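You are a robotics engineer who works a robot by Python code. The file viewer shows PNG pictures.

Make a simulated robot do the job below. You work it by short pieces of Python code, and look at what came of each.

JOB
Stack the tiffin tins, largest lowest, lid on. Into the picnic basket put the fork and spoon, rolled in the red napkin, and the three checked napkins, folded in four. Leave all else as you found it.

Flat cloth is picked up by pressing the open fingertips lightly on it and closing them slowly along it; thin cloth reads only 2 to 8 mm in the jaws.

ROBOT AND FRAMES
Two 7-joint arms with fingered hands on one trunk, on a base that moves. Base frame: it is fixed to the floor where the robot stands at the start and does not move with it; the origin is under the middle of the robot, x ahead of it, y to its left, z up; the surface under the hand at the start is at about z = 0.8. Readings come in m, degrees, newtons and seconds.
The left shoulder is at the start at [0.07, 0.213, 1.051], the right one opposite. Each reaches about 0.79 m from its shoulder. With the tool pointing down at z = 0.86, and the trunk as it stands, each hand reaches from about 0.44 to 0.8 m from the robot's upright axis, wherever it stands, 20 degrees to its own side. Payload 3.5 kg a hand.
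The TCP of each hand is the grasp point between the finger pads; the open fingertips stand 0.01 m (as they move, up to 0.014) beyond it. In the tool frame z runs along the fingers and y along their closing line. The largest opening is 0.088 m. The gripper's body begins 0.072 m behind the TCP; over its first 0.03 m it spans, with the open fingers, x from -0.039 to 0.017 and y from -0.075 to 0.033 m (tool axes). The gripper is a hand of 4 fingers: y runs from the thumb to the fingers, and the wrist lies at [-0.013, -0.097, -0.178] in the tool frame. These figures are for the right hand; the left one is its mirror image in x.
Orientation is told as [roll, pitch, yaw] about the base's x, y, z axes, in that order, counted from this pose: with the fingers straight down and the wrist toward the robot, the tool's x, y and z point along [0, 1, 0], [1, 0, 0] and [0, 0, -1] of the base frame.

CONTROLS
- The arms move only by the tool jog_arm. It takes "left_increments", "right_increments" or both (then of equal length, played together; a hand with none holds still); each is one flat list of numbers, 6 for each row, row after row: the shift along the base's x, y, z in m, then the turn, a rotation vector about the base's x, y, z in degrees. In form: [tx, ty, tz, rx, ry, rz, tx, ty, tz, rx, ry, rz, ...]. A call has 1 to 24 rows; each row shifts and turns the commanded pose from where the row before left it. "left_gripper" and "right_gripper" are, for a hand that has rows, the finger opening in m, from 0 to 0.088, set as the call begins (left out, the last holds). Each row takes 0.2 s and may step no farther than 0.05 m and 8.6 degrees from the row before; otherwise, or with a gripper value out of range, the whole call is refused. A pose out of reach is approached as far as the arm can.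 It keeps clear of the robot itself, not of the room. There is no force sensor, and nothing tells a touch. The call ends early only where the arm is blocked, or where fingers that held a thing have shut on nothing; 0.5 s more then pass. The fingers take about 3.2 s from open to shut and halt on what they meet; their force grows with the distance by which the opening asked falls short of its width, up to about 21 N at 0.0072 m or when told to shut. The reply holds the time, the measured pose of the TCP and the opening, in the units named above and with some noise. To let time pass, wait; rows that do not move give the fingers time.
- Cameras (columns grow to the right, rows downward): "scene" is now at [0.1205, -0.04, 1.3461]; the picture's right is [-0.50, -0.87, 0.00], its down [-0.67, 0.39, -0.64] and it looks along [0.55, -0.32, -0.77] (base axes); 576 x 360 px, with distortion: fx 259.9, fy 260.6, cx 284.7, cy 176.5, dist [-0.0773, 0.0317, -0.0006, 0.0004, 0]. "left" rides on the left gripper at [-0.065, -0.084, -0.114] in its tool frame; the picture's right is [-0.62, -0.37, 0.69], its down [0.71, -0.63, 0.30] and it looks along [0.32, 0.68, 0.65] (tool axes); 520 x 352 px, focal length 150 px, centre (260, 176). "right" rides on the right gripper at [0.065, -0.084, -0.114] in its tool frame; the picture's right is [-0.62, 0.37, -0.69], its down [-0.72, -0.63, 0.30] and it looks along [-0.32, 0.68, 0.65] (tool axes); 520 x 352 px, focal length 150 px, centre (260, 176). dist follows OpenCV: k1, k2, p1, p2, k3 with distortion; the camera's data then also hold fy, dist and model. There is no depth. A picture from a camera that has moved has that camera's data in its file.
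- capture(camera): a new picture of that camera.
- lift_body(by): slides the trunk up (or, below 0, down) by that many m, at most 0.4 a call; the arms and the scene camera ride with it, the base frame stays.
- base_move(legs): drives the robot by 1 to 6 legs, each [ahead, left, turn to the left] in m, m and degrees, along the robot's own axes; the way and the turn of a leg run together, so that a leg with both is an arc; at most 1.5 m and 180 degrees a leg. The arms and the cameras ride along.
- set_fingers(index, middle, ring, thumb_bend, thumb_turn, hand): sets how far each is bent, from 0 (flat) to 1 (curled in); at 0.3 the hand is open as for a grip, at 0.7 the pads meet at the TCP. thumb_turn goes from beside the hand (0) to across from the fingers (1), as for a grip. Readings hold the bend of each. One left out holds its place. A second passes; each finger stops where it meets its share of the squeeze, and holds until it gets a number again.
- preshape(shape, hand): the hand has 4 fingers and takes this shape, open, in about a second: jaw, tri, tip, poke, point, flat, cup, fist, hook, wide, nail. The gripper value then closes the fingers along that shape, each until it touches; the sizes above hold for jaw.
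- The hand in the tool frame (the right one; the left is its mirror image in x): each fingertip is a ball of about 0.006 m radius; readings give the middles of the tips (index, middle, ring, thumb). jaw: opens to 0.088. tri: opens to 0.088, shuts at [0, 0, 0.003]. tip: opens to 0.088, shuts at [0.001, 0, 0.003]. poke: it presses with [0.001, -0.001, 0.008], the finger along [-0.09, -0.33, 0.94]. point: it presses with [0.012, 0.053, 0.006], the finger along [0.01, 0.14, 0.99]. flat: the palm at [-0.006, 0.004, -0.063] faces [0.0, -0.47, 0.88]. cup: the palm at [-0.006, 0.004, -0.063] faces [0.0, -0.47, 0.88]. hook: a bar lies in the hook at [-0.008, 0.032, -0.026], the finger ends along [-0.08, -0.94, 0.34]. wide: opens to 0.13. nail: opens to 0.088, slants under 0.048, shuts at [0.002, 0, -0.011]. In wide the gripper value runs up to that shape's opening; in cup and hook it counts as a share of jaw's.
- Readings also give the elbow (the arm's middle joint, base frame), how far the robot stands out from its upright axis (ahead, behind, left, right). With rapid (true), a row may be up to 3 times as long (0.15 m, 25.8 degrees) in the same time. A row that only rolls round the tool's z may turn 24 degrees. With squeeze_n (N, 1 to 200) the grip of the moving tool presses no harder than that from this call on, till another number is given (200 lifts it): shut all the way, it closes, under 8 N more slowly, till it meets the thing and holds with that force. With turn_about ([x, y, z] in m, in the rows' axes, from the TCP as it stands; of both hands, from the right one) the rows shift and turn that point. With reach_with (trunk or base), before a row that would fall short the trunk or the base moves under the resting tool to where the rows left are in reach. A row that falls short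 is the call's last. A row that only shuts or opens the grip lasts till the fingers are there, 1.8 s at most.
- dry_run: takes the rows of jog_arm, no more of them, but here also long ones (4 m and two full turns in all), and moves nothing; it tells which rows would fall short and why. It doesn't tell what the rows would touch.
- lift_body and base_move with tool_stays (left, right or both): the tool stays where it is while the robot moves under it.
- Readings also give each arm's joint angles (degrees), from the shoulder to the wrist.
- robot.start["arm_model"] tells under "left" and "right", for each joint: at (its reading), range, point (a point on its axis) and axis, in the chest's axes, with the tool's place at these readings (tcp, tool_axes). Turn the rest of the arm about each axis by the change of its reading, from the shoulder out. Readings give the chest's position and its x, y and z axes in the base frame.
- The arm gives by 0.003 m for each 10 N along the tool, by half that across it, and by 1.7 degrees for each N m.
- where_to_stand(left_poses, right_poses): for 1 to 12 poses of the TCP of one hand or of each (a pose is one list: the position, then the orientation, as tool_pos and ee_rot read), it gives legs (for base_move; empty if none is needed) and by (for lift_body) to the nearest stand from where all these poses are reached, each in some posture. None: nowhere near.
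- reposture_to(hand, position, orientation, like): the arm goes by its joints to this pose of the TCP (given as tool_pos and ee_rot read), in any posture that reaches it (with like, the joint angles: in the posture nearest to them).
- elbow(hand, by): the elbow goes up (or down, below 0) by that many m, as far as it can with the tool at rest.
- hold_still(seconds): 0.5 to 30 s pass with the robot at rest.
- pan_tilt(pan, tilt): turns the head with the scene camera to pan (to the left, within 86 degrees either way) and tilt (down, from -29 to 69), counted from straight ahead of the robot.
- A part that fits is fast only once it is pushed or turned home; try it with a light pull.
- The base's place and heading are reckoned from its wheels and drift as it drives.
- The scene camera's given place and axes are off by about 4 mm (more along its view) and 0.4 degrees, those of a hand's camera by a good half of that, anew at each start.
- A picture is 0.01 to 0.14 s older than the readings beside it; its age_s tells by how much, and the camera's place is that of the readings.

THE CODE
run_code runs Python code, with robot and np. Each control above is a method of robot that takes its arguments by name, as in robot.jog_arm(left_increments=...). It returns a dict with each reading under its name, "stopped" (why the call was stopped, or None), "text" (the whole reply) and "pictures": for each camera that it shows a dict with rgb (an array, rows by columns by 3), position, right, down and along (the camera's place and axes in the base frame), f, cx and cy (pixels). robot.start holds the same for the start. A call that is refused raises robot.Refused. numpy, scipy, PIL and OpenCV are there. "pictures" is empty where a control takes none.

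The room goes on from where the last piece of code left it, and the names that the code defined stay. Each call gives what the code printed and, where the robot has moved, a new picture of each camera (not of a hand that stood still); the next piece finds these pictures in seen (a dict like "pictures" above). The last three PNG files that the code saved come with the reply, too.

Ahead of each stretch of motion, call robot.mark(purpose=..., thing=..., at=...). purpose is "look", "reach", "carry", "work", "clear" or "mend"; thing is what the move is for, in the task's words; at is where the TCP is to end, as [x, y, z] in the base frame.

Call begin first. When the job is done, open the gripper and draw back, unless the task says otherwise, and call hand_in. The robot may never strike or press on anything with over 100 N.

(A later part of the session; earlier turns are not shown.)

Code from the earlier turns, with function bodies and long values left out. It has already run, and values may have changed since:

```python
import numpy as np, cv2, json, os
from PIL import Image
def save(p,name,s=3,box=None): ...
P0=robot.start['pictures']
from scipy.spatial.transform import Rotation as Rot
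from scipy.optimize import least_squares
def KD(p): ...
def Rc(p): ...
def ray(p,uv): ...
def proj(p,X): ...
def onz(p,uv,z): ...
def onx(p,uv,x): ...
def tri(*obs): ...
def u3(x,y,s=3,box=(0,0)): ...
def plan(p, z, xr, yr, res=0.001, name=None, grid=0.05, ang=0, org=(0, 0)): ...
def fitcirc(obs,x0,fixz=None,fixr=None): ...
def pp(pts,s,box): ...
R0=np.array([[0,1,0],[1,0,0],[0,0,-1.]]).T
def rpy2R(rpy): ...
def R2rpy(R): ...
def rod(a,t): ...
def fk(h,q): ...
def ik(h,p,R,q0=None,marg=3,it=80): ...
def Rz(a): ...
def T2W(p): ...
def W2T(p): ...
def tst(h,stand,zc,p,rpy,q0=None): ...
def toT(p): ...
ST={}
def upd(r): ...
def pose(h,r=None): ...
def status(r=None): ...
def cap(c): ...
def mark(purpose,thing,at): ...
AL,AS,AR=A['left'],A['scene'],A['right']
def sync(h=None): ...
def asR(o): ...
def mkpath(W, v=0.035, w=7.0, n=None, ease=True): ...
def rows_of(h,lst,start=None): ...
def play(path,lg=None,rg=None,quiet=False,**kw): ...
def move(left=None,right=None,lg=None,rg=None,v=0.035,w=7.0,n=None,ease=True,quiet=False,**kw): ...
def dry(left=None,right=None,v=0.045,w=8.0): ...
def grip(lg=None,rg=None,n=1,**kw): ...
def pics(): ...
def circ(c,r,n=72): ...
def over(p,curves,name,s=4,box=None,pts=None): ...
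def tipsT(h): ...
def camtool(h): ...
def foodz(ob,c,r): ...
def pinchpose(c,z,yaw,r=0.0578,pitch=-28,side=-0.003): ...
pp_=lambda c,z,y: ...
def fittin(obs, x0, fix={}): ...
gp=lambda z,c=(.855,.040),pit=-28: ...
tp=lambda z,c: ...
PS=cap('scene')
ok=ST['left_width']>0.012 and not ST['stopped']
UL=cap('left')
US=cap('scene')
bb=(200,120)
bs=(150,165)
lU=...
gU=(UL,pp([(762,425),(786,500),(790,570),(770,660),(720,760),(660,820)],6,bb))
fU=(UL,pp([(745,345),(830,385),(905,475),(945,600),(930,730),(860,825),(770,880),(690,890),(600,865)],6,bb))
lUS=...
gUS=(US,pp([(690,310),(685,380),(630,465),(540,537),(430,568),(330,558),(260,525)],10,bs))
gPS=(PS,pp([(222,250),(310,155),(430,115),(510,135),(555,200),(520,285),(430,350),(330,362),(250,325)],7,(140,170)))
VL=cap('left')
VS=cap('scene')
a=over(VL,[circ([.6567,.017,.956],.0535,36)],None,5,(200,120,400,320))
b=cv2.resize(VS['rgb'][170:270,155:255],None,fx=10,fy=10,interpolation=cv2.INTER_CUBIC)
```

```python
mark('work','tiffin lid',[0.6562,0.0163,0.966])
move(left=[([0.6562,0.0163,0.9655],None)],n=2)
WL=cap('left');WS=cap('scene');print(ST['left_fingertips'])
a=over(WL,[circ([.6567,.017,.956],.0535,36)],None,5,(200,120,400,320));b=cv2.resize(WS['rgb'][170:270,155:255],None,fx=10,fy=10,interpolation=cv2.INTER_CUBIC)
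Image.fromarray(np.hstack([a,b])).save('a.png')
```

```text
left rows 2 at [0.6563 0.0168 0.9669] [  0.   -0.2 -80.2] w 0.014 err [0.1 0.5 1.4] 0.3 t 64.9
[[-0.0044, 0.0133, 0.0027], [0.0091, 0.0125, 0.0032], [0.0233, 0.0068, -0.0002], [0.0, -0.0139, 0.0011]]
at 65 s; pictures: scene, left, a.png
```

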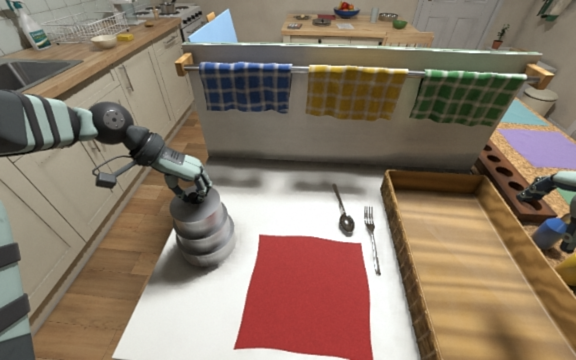

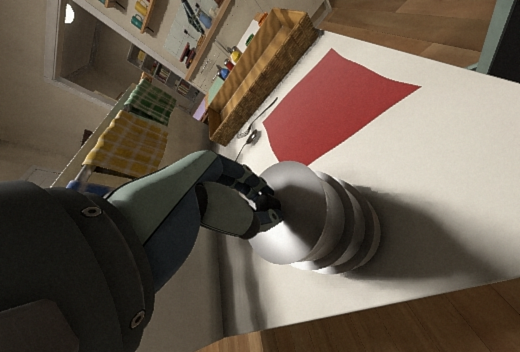

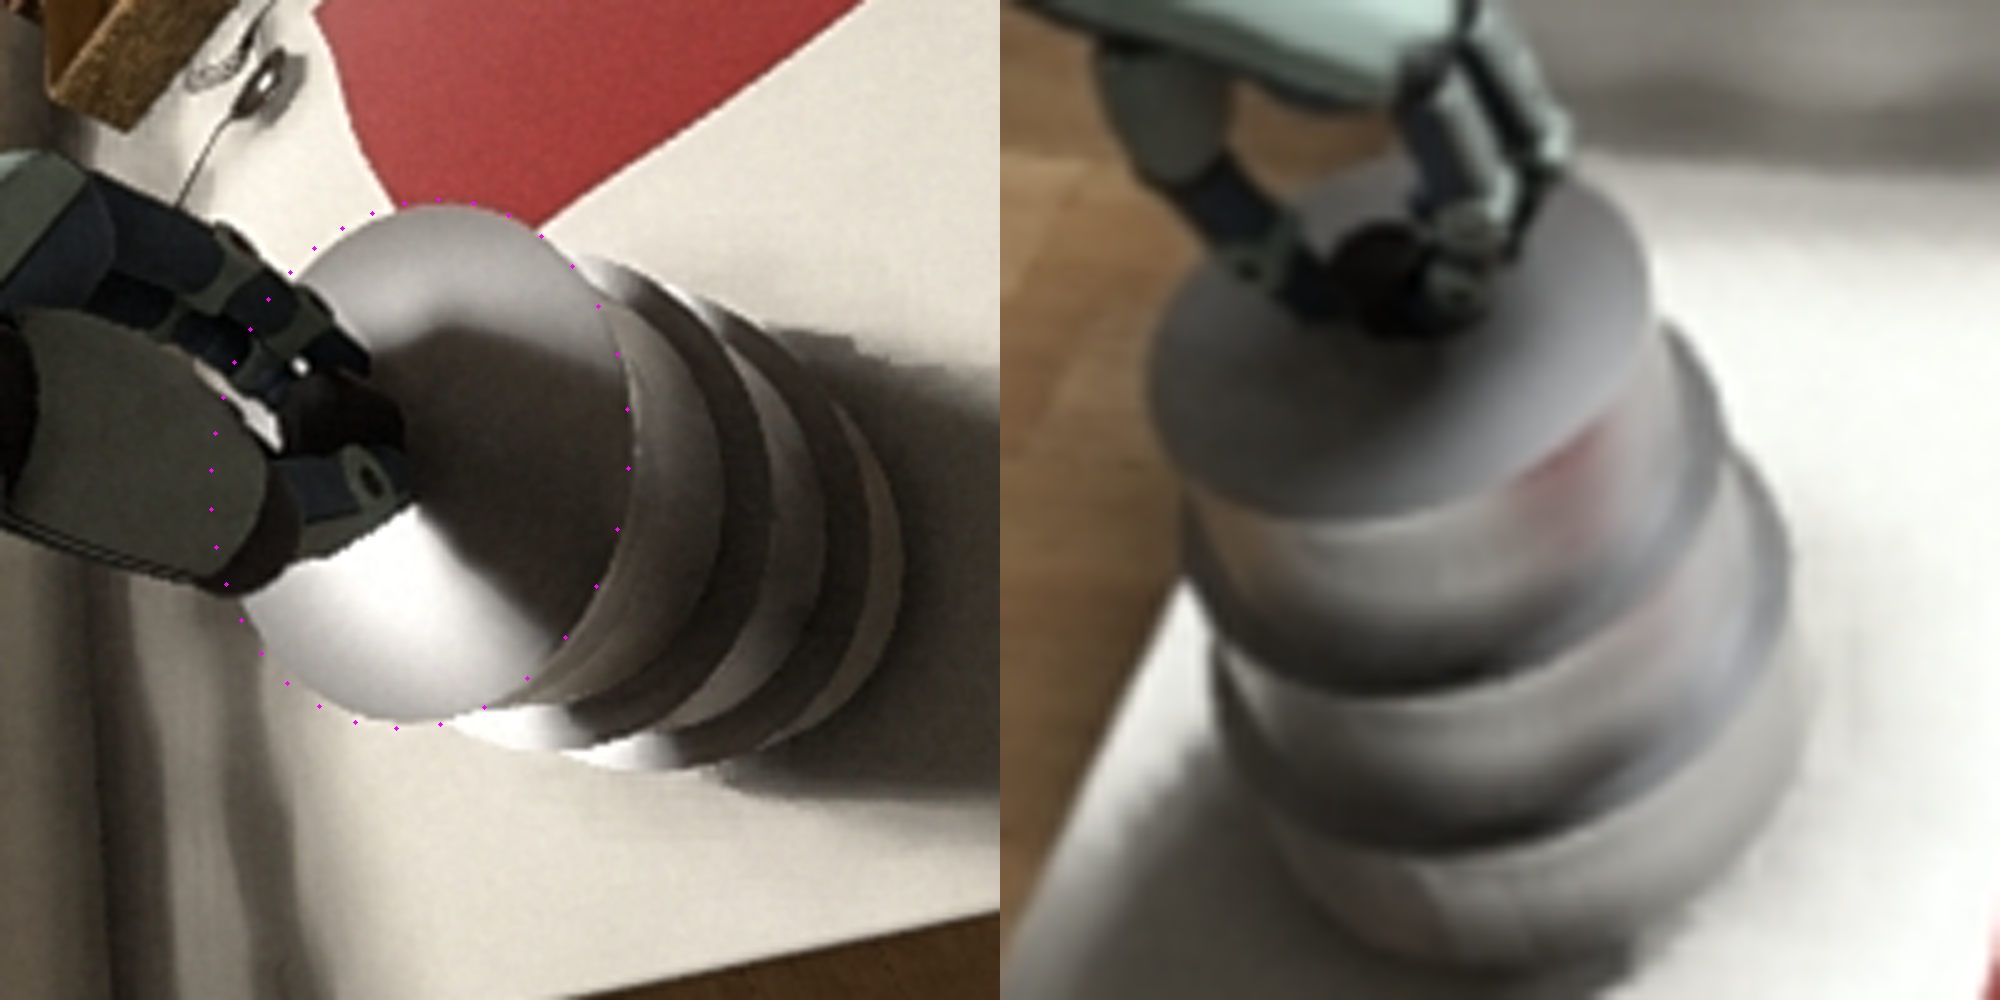

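```python
move(left=[([0.6562,0.0163,0.9585],None)],n=2);print(ST['left_fingertips'])
XS=cap('scene')
mark('clear','tiffin lid',[0.6562,0.0163,1.02])
move(left=[([0.6562,0.0163,0.969],None)],n=3,lg=0.036,squeeze_n=200)
move(left=[([0.655,0.0163,1.02],None)],v=0.02)
YS=cap('scene');YL=cap('left');YR=cap('right')
save(np.hstack([XS['rgb'][170:270,155:255],YS['rgb'][170:270,155:255]]),'a.png',8)
save(YR,'b.png',9,(70,55,200,165));save(YS,'c.png',10,(315,170,405,290))
```

```text
left rows 2 at [0.6563 0.0159 0.9665] [  0.4   0.  -80.2] w 0.0133 err [ 0.1 -0.4  8. ] 0.4 t 65.8
[[-0.0053, 0.0124, 0.0033], [0.0092, 0.0115, 0.0031], [0.0233, 0.0068, -0.0002], [0.0006, -0.0147, 0.0022]]
left rows 3 at [0.657  0.0164 0.969 ] [  0.   -0.1 -80.2] w 0.0294 err [ 0.8  0.1 -0. ] 0.2 t 66.9
left rows 4 at [0.6544 0.0158 1.02  ] [  0.   -0.1 -80.2] w 0.036 err [-0.6 -0.5 -0. ] 0.2 t 68.8
at 69 s; pictures: scene, left, a.png, b.png, c.png
```

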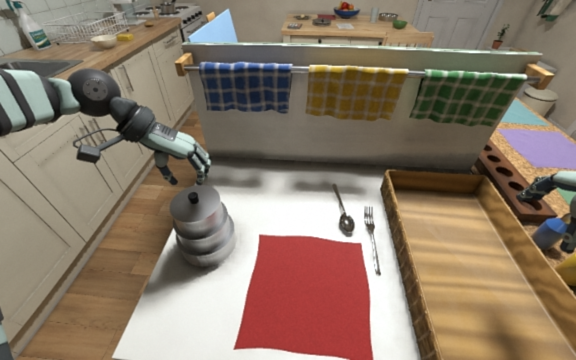

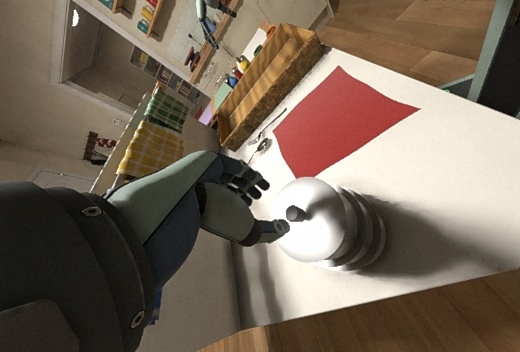

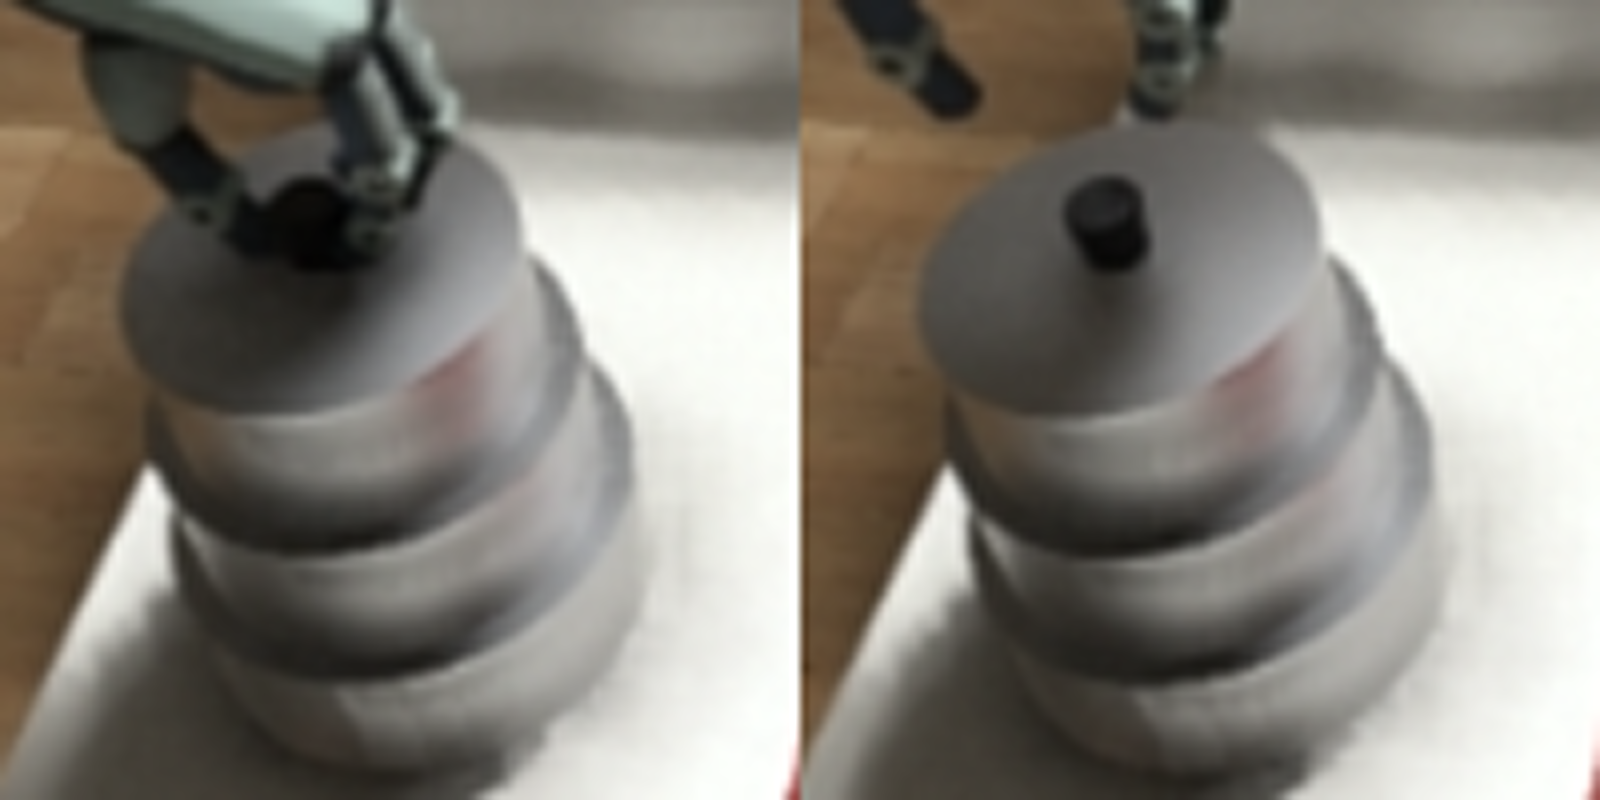

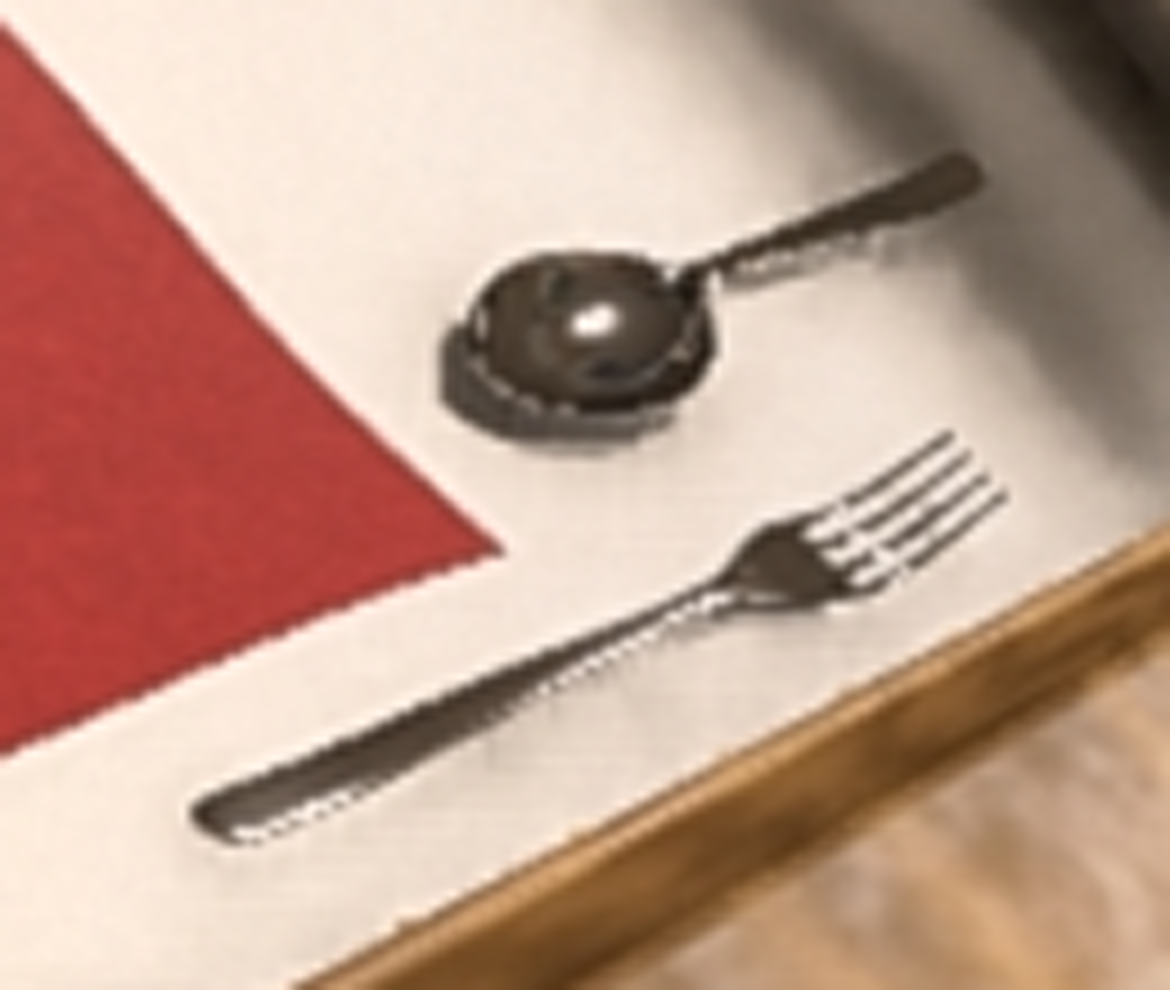

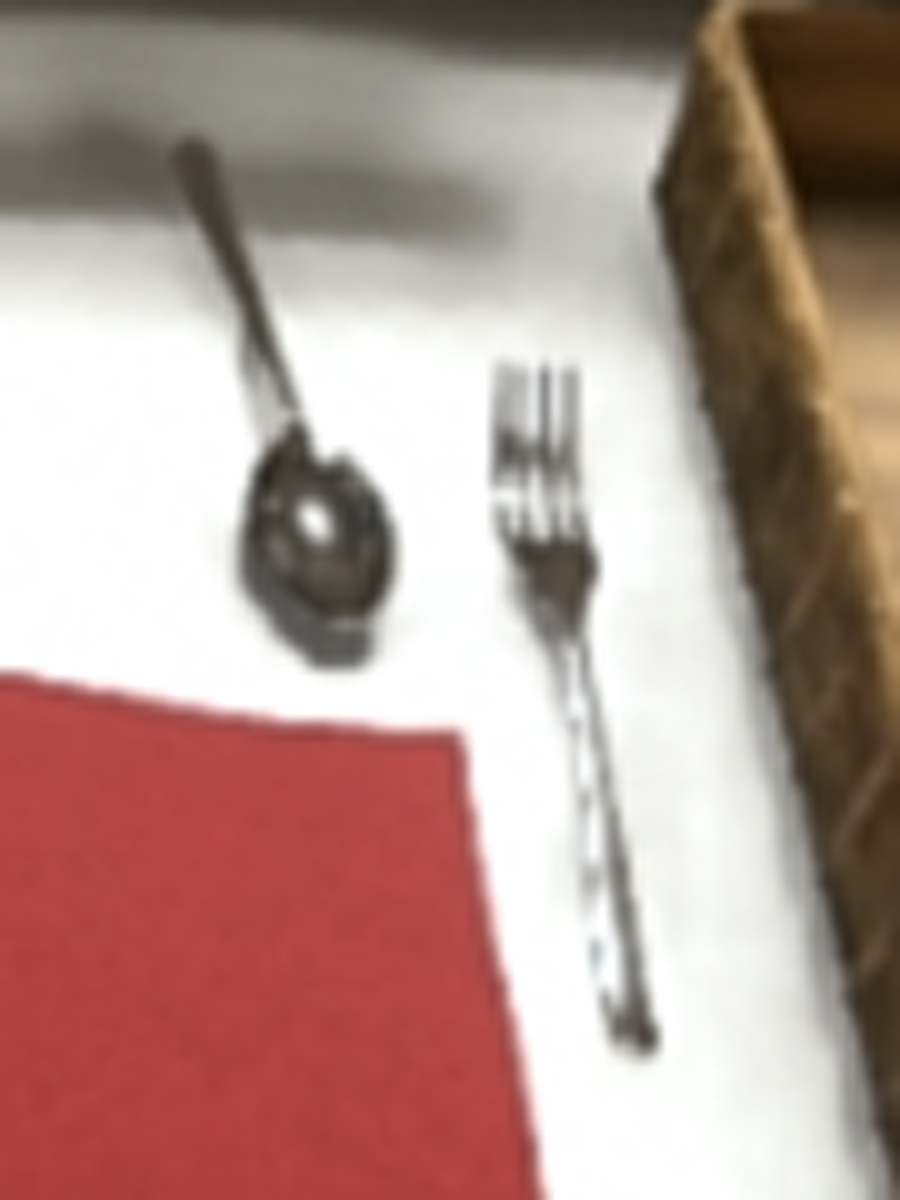

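```python
r_=lambda x,y:u3(x,y,9,(70,55)); s_=lambda x,y:u3(x,y,10,(315,170))
for n,a,b in(('sp end',(190,140),(982,168)),('sp neck',(295,430),(692,280)),('sp tip',(345,620),(470,345)),('fk end',(638,1052),(205,828)),('fk neck',(570,630),(725,590)),('tine L',(500,365),(952,432)),('tine R',(577,365),(1008,494)),('nap FR',(462,733),(505,552))):
    print(n,tri((YS,s_(*a)),(YR,r_(*b))))
print('bowl sides',onz(YR,r_(570,250),.811),onz(YR,r_(620,412),.811),'fk handle',onz(YR,r_(230,788),.804),onz(YR,r_(262,836),.804), onz(YR,r_(550,655),.809),onz(YR,r_(565,682),.809))
print('basket FL top',tri((AS,u3(1163,513)),(AR,u3(672,305)),(AL,u3(1097,43))),'FL bottom',onz(AL,u3(1120,155),.8),onz(AS,u3(1142,572),.8))
for n,uv in dict(FRtop=(1455,528),Lnear=(1315,1075),Rnear=(1727,890)).items(): print(n,onz(AS,u3(*uv),0.862))
for n,uv in dict(floorFR=(1423,583),floorR=(1727,1050)).items(): print(n,onz(AS,u3(*uv),0.806))
print('near',onz(toT(P0['right']),u3(660,930),.862),onz(toT(P0['right']),u3(770,1055),.862))
plan(YS,0.802,(0.38,1.02),(-0.8,0.14),0.0008,'a.png')
def rollR(yaw,lean,pit=0):  # lean: turn about the closing line
    return Rz(yaw)@Rot.from_euler('y',pit,degrees=True).as_matrix()@Rot.from_euler('x',lean,degrees=True).as_matrix()@R0
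for p,yaw,lean in(([.79,-.327,.81],102,0),([.79,-.327,.81],102,-15),([.79,-.327,.81],90,0),([.71,-.40,.81],90,0)):
    print(yaw,lean,rollR(yaw,lean)[:,2]);dry(right=[([.66,-.45,.95],rollR(50,lean/2)),(p,rollR(yaw,lean))])
```

```text
sp end (array([ 0.9061, -0.3072,  0.7997]), [0.0007, 0.0007])
sp neck (array([ 0.7786, -0.3275,  0.8138]), [0.0013, 0.0013])
sp tip (array([ 0.7141, -0.334 ,  0.8197]), [0.0002, 0.0002])
fk end (array([ 0.6104, -0.3951,  0.8014]), [0.0013, 0.0013])
fk neck (array([ 0.7238, -0.3948,  0.8073]), [0.0005, 0.0005])
tine L (array([ 0.8031, -0.3849,  0.8193]), [0.0003, 0.0003])
tine R (array([ 0.8023, -0.4055,  0.8211]), [0.0009, 0.0009])
nap FR (array([ 0.6963, -0.3657,  0.798 ]), [0.0009, 0.0009])
bowl sides [ 0.7581 -0.3135  0.811 ] [ 0.7356 -0.3514  0.811 ] fk handle [ 0.6167 -0.3919  0.804 ] [ 0.6136 -0.4019  0.804 ] [ 0.6789 -0.3939  0.809 ] [ 0.6766 -0.4002  0.809 ]
basket FL top (array([ 0.8929, -0.4503,  0.8712]), [0.0042, 0.0016, 0.0051]) FL bottom [ 0.884  -0.4427  0.8   ] [ 0.8891 -0.4494  0.8   ]
FRtop [ 0.9121 -0.7471  0.862 ]
Lnear [ 0.4381 -0.4496  0.862 ]
Rnear [ 0.5631 -0.7496  0.862 ]
floorFR [ 0.8902 -0.7329  0.806 ]
floorR [ 0.4895 -0.7338  0.806 ]
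near [ 0.426  -0.4596  0.862 ] [ 0.4244 -0.5811  0.862 ]
102 0 [ 0.  0. -1.]
every row is in reach
right fingertips at the last pose, as now bent (base frame): [[0.712, -0.412, 0.809], [0.726, -0.411, 0.808], [0.74, -0.41, 0.811], [0.72, -0.511, 0.81]]
102 -15 [ 0.2532  0.0538 -0.9659]
every row is in reach
right fingertips at the last pose, as now bent (base frame): [[0.713, -0.412, 0.807], [0.727, -0.411, 0.81], [0.739, -0.41, 0.817], [0.721, -0.511, 0.81]]
90 0 [ 0.  0. -1.]
every row is in reach
right fingertips at the last pose, as now bent (base frame): [[0.722, -0.412, 0.809], [0.736, -0.413, 0.808], [0.75, -0.416, 0.811], [0.71, -0.51, 0.81]]
90 0 [ 0.  0. -1.]
every row is in reach
right fingertips at the last pose, as now bent (base frame): [[0.631, -0.469, 0.809], [0.645, -0.471, 0.808], [0.658, -0.473, 0.811], [0.618, -0.568, 0.81]]
at 69 s; pictures: scene, a.png
```

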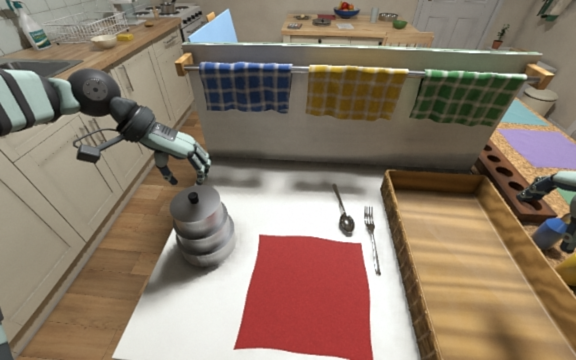

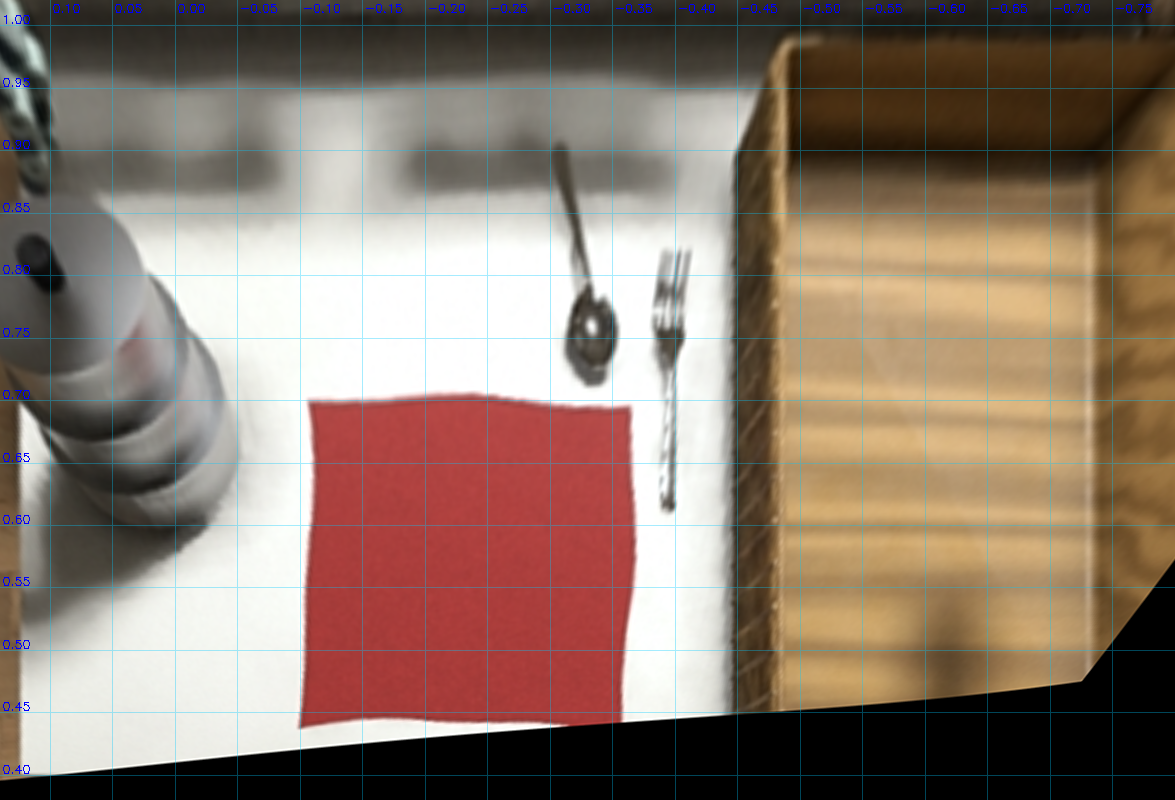

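```python
mark('reach','spoon',[0.797,-0.325,0.811])
move(right=[([0.68,-0.48,0.97],[0,0,48]),([0.775,-0.35,0.885],[0,0,90]),([0.797,-0.325,0.838],[0,0,98])],rg=0.026,v=0.04,w=8)
ZR=cap('right');ZS=cap('scene')
over(ZR,[tipsT('right'),[[.9061,-.3072,.7997],[.7786,-.3275,.8138],[.7141,-.334,.8197]]],'a.png',6,(130,100,360,300));save(ZS,'b.png',8,(300,140,420,290));status()
```

```text
right rows 14 at [ 0.798  -0.325   0.8376] [-0.1  0.1 98. ] w 0.0255 err [ 1.  -0.  -0.4] 0.1 t 72.1
t 72.1 stopped None base [ 0.1765 -0.2137] 0.2 zc 1.0498
  left [0.6544 0.0159 1.0202] [  0.1  -0.1 -80.2] w 0.036 jaw q [151.9, 13.1, -21.6, 86.9, -67.7, -51.7, -46.4] elb [0.41 0.08 1.29]
  right [ 0.798  -0.325   0.8376] [-0.1  0.1 98. ] w 0.0255 jaw q [92.9, 8.0, 28.4, 19.8, -41.9, -79.2, -61.5] elb [ 0.54 -0.45  1.04]
at 72 s; pictures: scene, right, a.png, b.png
```

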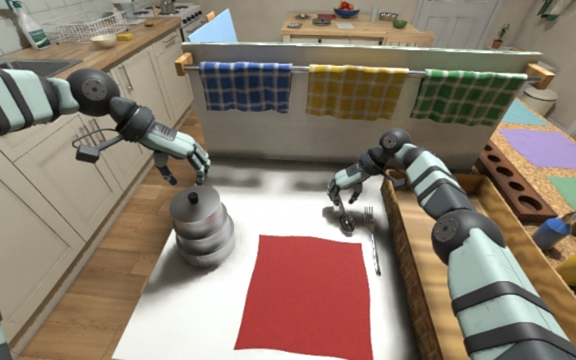

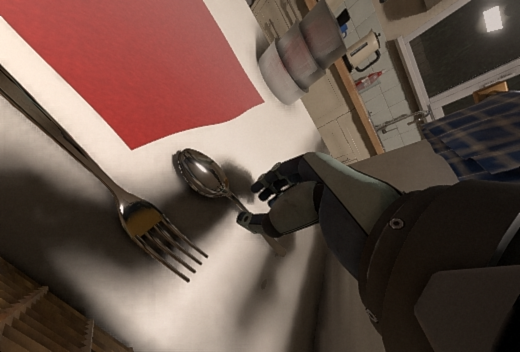

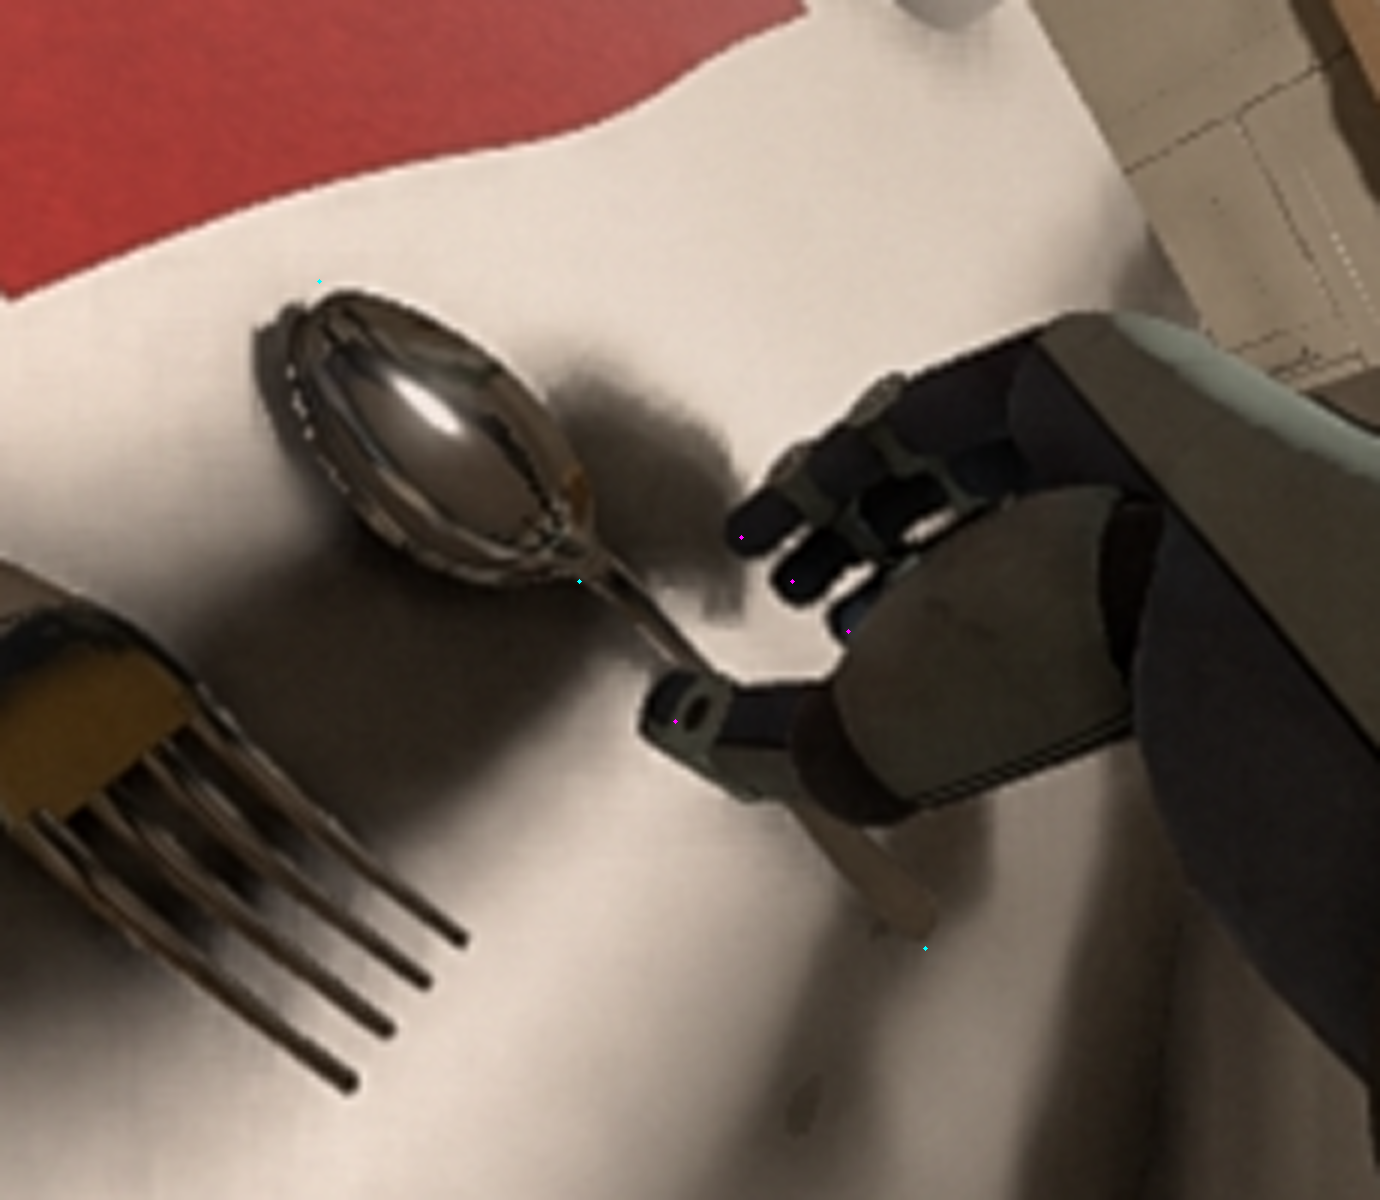

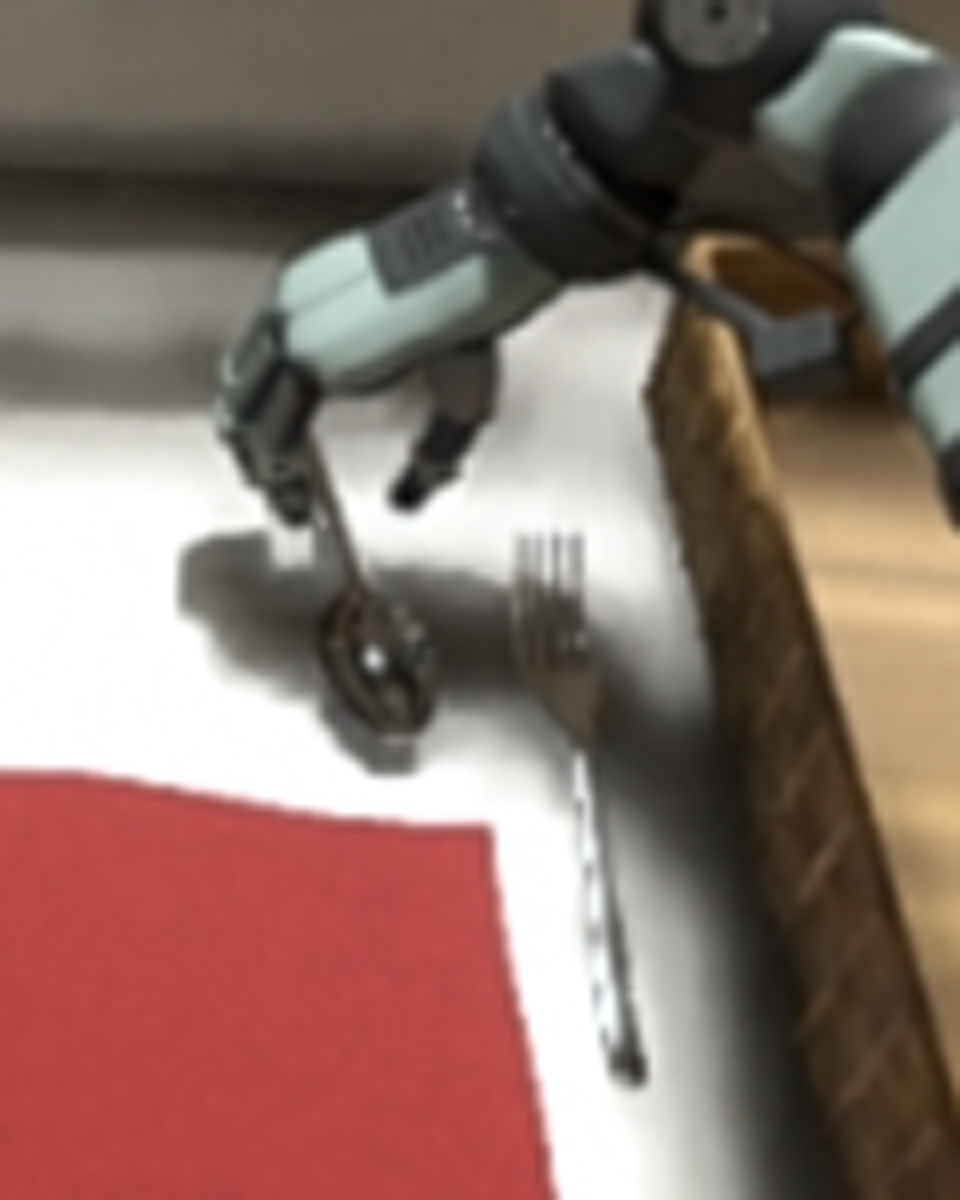

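```python
bb=(130,100);z_=lambda x,y:np.array(u3(x,y,6,bb))+[-0.8,1.2]
def onv(p,uv,f):
    o,d=ray(p,uv);s=least_squares(lambda t:(o+d*t[0])[1]-f((o+d*t[0])[0]),[0.15]);return o+d*s.x[0]
fv=lambda u:-0.3275+0.155*(u-0.7786)
for a in((590,565),(640,615),(690,668),(830,830),(920,925)): print(onv(ZR,z_(*a),fv))
print('napFR',tri((ZR,z_(10,302)),(YR,r_(505,552))),onz(ZR,z_(10,302),.801),'tines',tri((ZR,z_(465,942)),(YR,r_(952,432))),tri((ZR,z_(352,1085)),(YR,r_(1008,494))))
print('neck',tri((ZR,z_(590,562)),(YR,r_(692,280))),'end',tri((ZR,z_(928,935)),(YR,r_(982,168))))
print(proj(ZS,tipsT('right')),u3(295,505,8,(300,140)),u3(407,493,8,(300,140)))
for a in((0,75),(50,125),(100,175),(115,192)): print('fork',onv(ZR,np.array(a)+[-0.8,1.2],lambda u:-0.395))
```

```text
[ 0.7773 -0.3277  0.8175]
[ 0.7908 -0.3256  0.8169]
[ 0.8058 -0.3233  0.8155]
[ 0.8591 -0.315   0.8068]
[ 0.8977 -0.309   0.803 ]
napFR (array([ 0.6951, -0.3647,  0.7986]), [0.0015, 0.0015]) [ 0.6955 -0.364   0.801 ] tines (array([ 0.8027, -0.3836,  0.8189]), [0.0013, 0.0013]) (array([ 0.8038, -0.4029,  0.8168]), [0.0016, 0.0016])
neck (array([ 0.7774, -0.3267,  0.8141]), [0.0013, 0.0013]) end (array([ 0.8969, -0.3119,  0.8071]), [0.0001, 0.0001])
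[[337.8167 204.4499]
 [335.9889 200.6544]
 [335.3215 195.9738]
 [350.6606 202.0839]] (336.4375, 202.6875) (350.4375, 201.1875)
fork [ 0.6473 -0.395   0.8264]
fork [ 0.6759 -0.395   0.8255]
fork [ 0.7104 -0.395   0.8245]
fork [ 0.7225 -0.395   0.8197]
at 72 s; pictures: none, as the robot has not moved
```

```python
move(right=[([0.795,-0.3245,0.8145],[0,0,98.5])],v=0.01)
grip(rg=0.0,squeeze_n=8);print(ST['right_fingertips'])
Z1=cap('right')
mark('carry','spoon',[0.623,-0.221,0.818])
move(right=[([0.793,-0.3245,0.85],None)],v=0.009);print(ST['right_fingertips'])
Z2=cap('right');Z2S=cap('scene')
save(np.hstack([Z1['rgb'][110:280,150:330],Z2['rgb'][110:280,150:330]]),'a.png',5);save(Z2S,'b.png',8,(300,140,420,250))
```

```text
right rows 4 at [ 0.7968 -0.3236  0.8145] [ 0.1  0.  98.6] w 0.0255 err [ 1.8  0.9 -0. ] 0.1 t 73.5
right rows 1 at [ 0.7968 -0.3236  0.8144] [ 0.1  0.  98.6] w 0.0 err [ 1.8  0.9 -0.1] 0.1 t 75.7
[[0.0048, 0.0072, 0.003], [-0.0088, 0.0056, 0.0021], [-0.0233, 0.0025, 0.0003], [0.0005, -0.0002, 0.0011]]
right rows 5 at [ 0.7921 -0.3236  0.8511] [ 0.   0.1 98.6] w 0.0 err [-0.9  0.9  1.1] 0.1 t 77.7
[[0.0048, 0.0072, 0.003], [-0.0081, 0.0048, 0.0023], [-0.0227, 0.0021, 0.0002], [-0.0006, -0.0006, 0.0018]]
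at 78 s; pictures: scene, right, a.png, b.png
```

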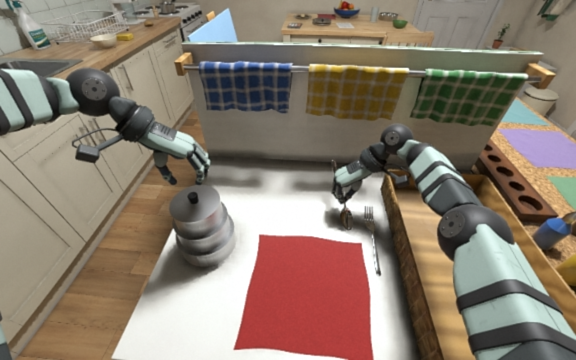

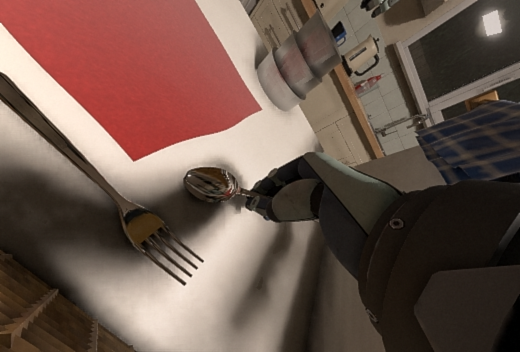

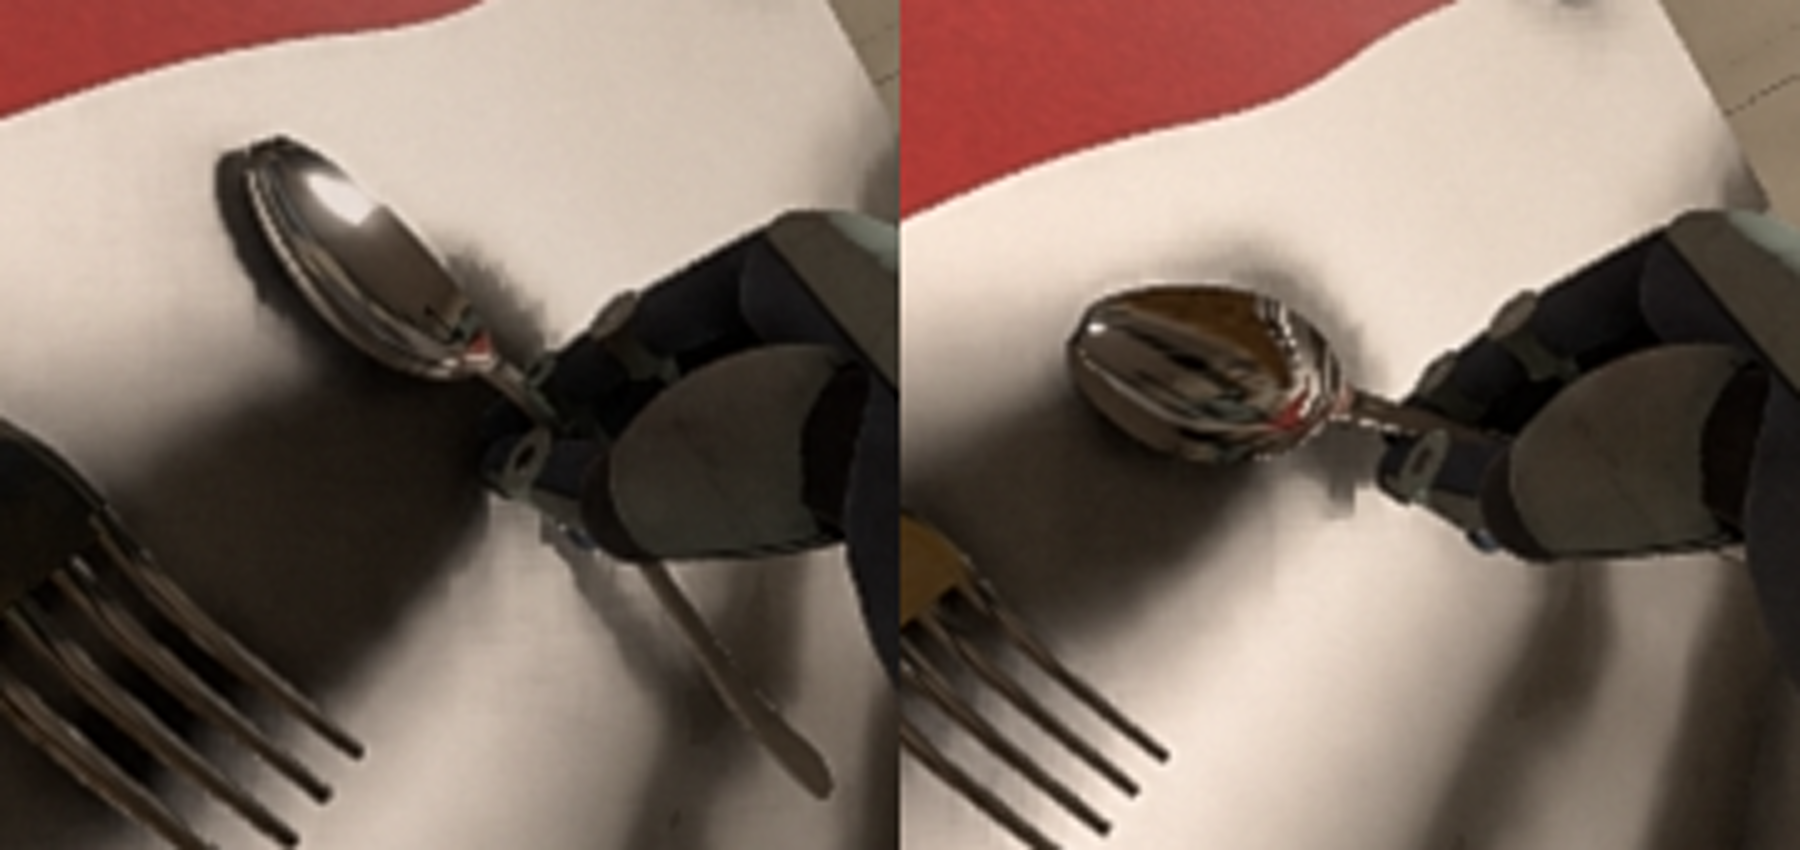

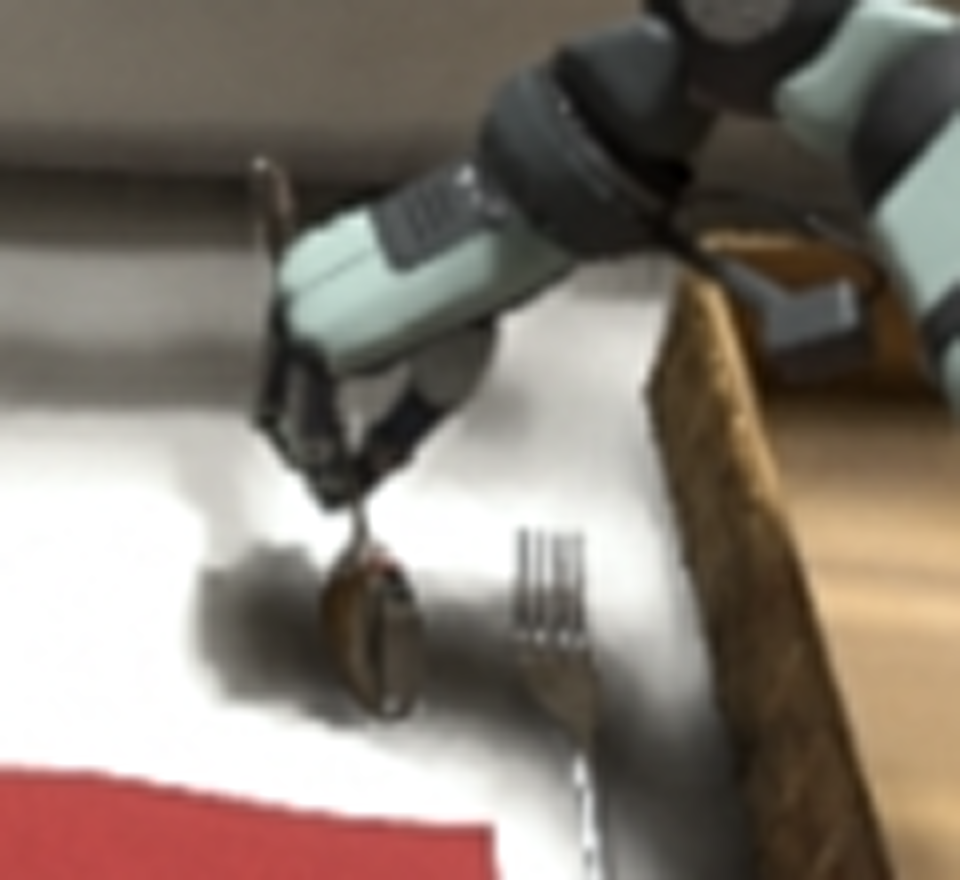

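```python
mark('mend','spoon',[0.79,-0.325,0.8185])
move(right=[([0.794,-0.325,0.815],None)],v=0.01)
move(right=[([0.791,-0.3255,0.8185],None)],rg=0.02,n=4)
Z3=cap('right');Z3S=cap('scene')
over(Z3,[tipsT('right')],'a.png',7,(150,110,330,280));save(Z3S,'b.png',8,(300,140,420,250))
```

```text
right rows 5 at [ 0.7935 -0.324   0.8157] [ 0.1  0.  98.7] w 0.0 err [-0.5  1.   0.7] 0.2 t 79.0
right rows 4 at [ 0.7901 -0.3251  0.8193] [ 0.1  0.  98.7] w 0.0185 err [-0.9  0.4  0.8] 0.2 t 81.1
at 81 s; pictures: scene, right, a.png, b.png
```

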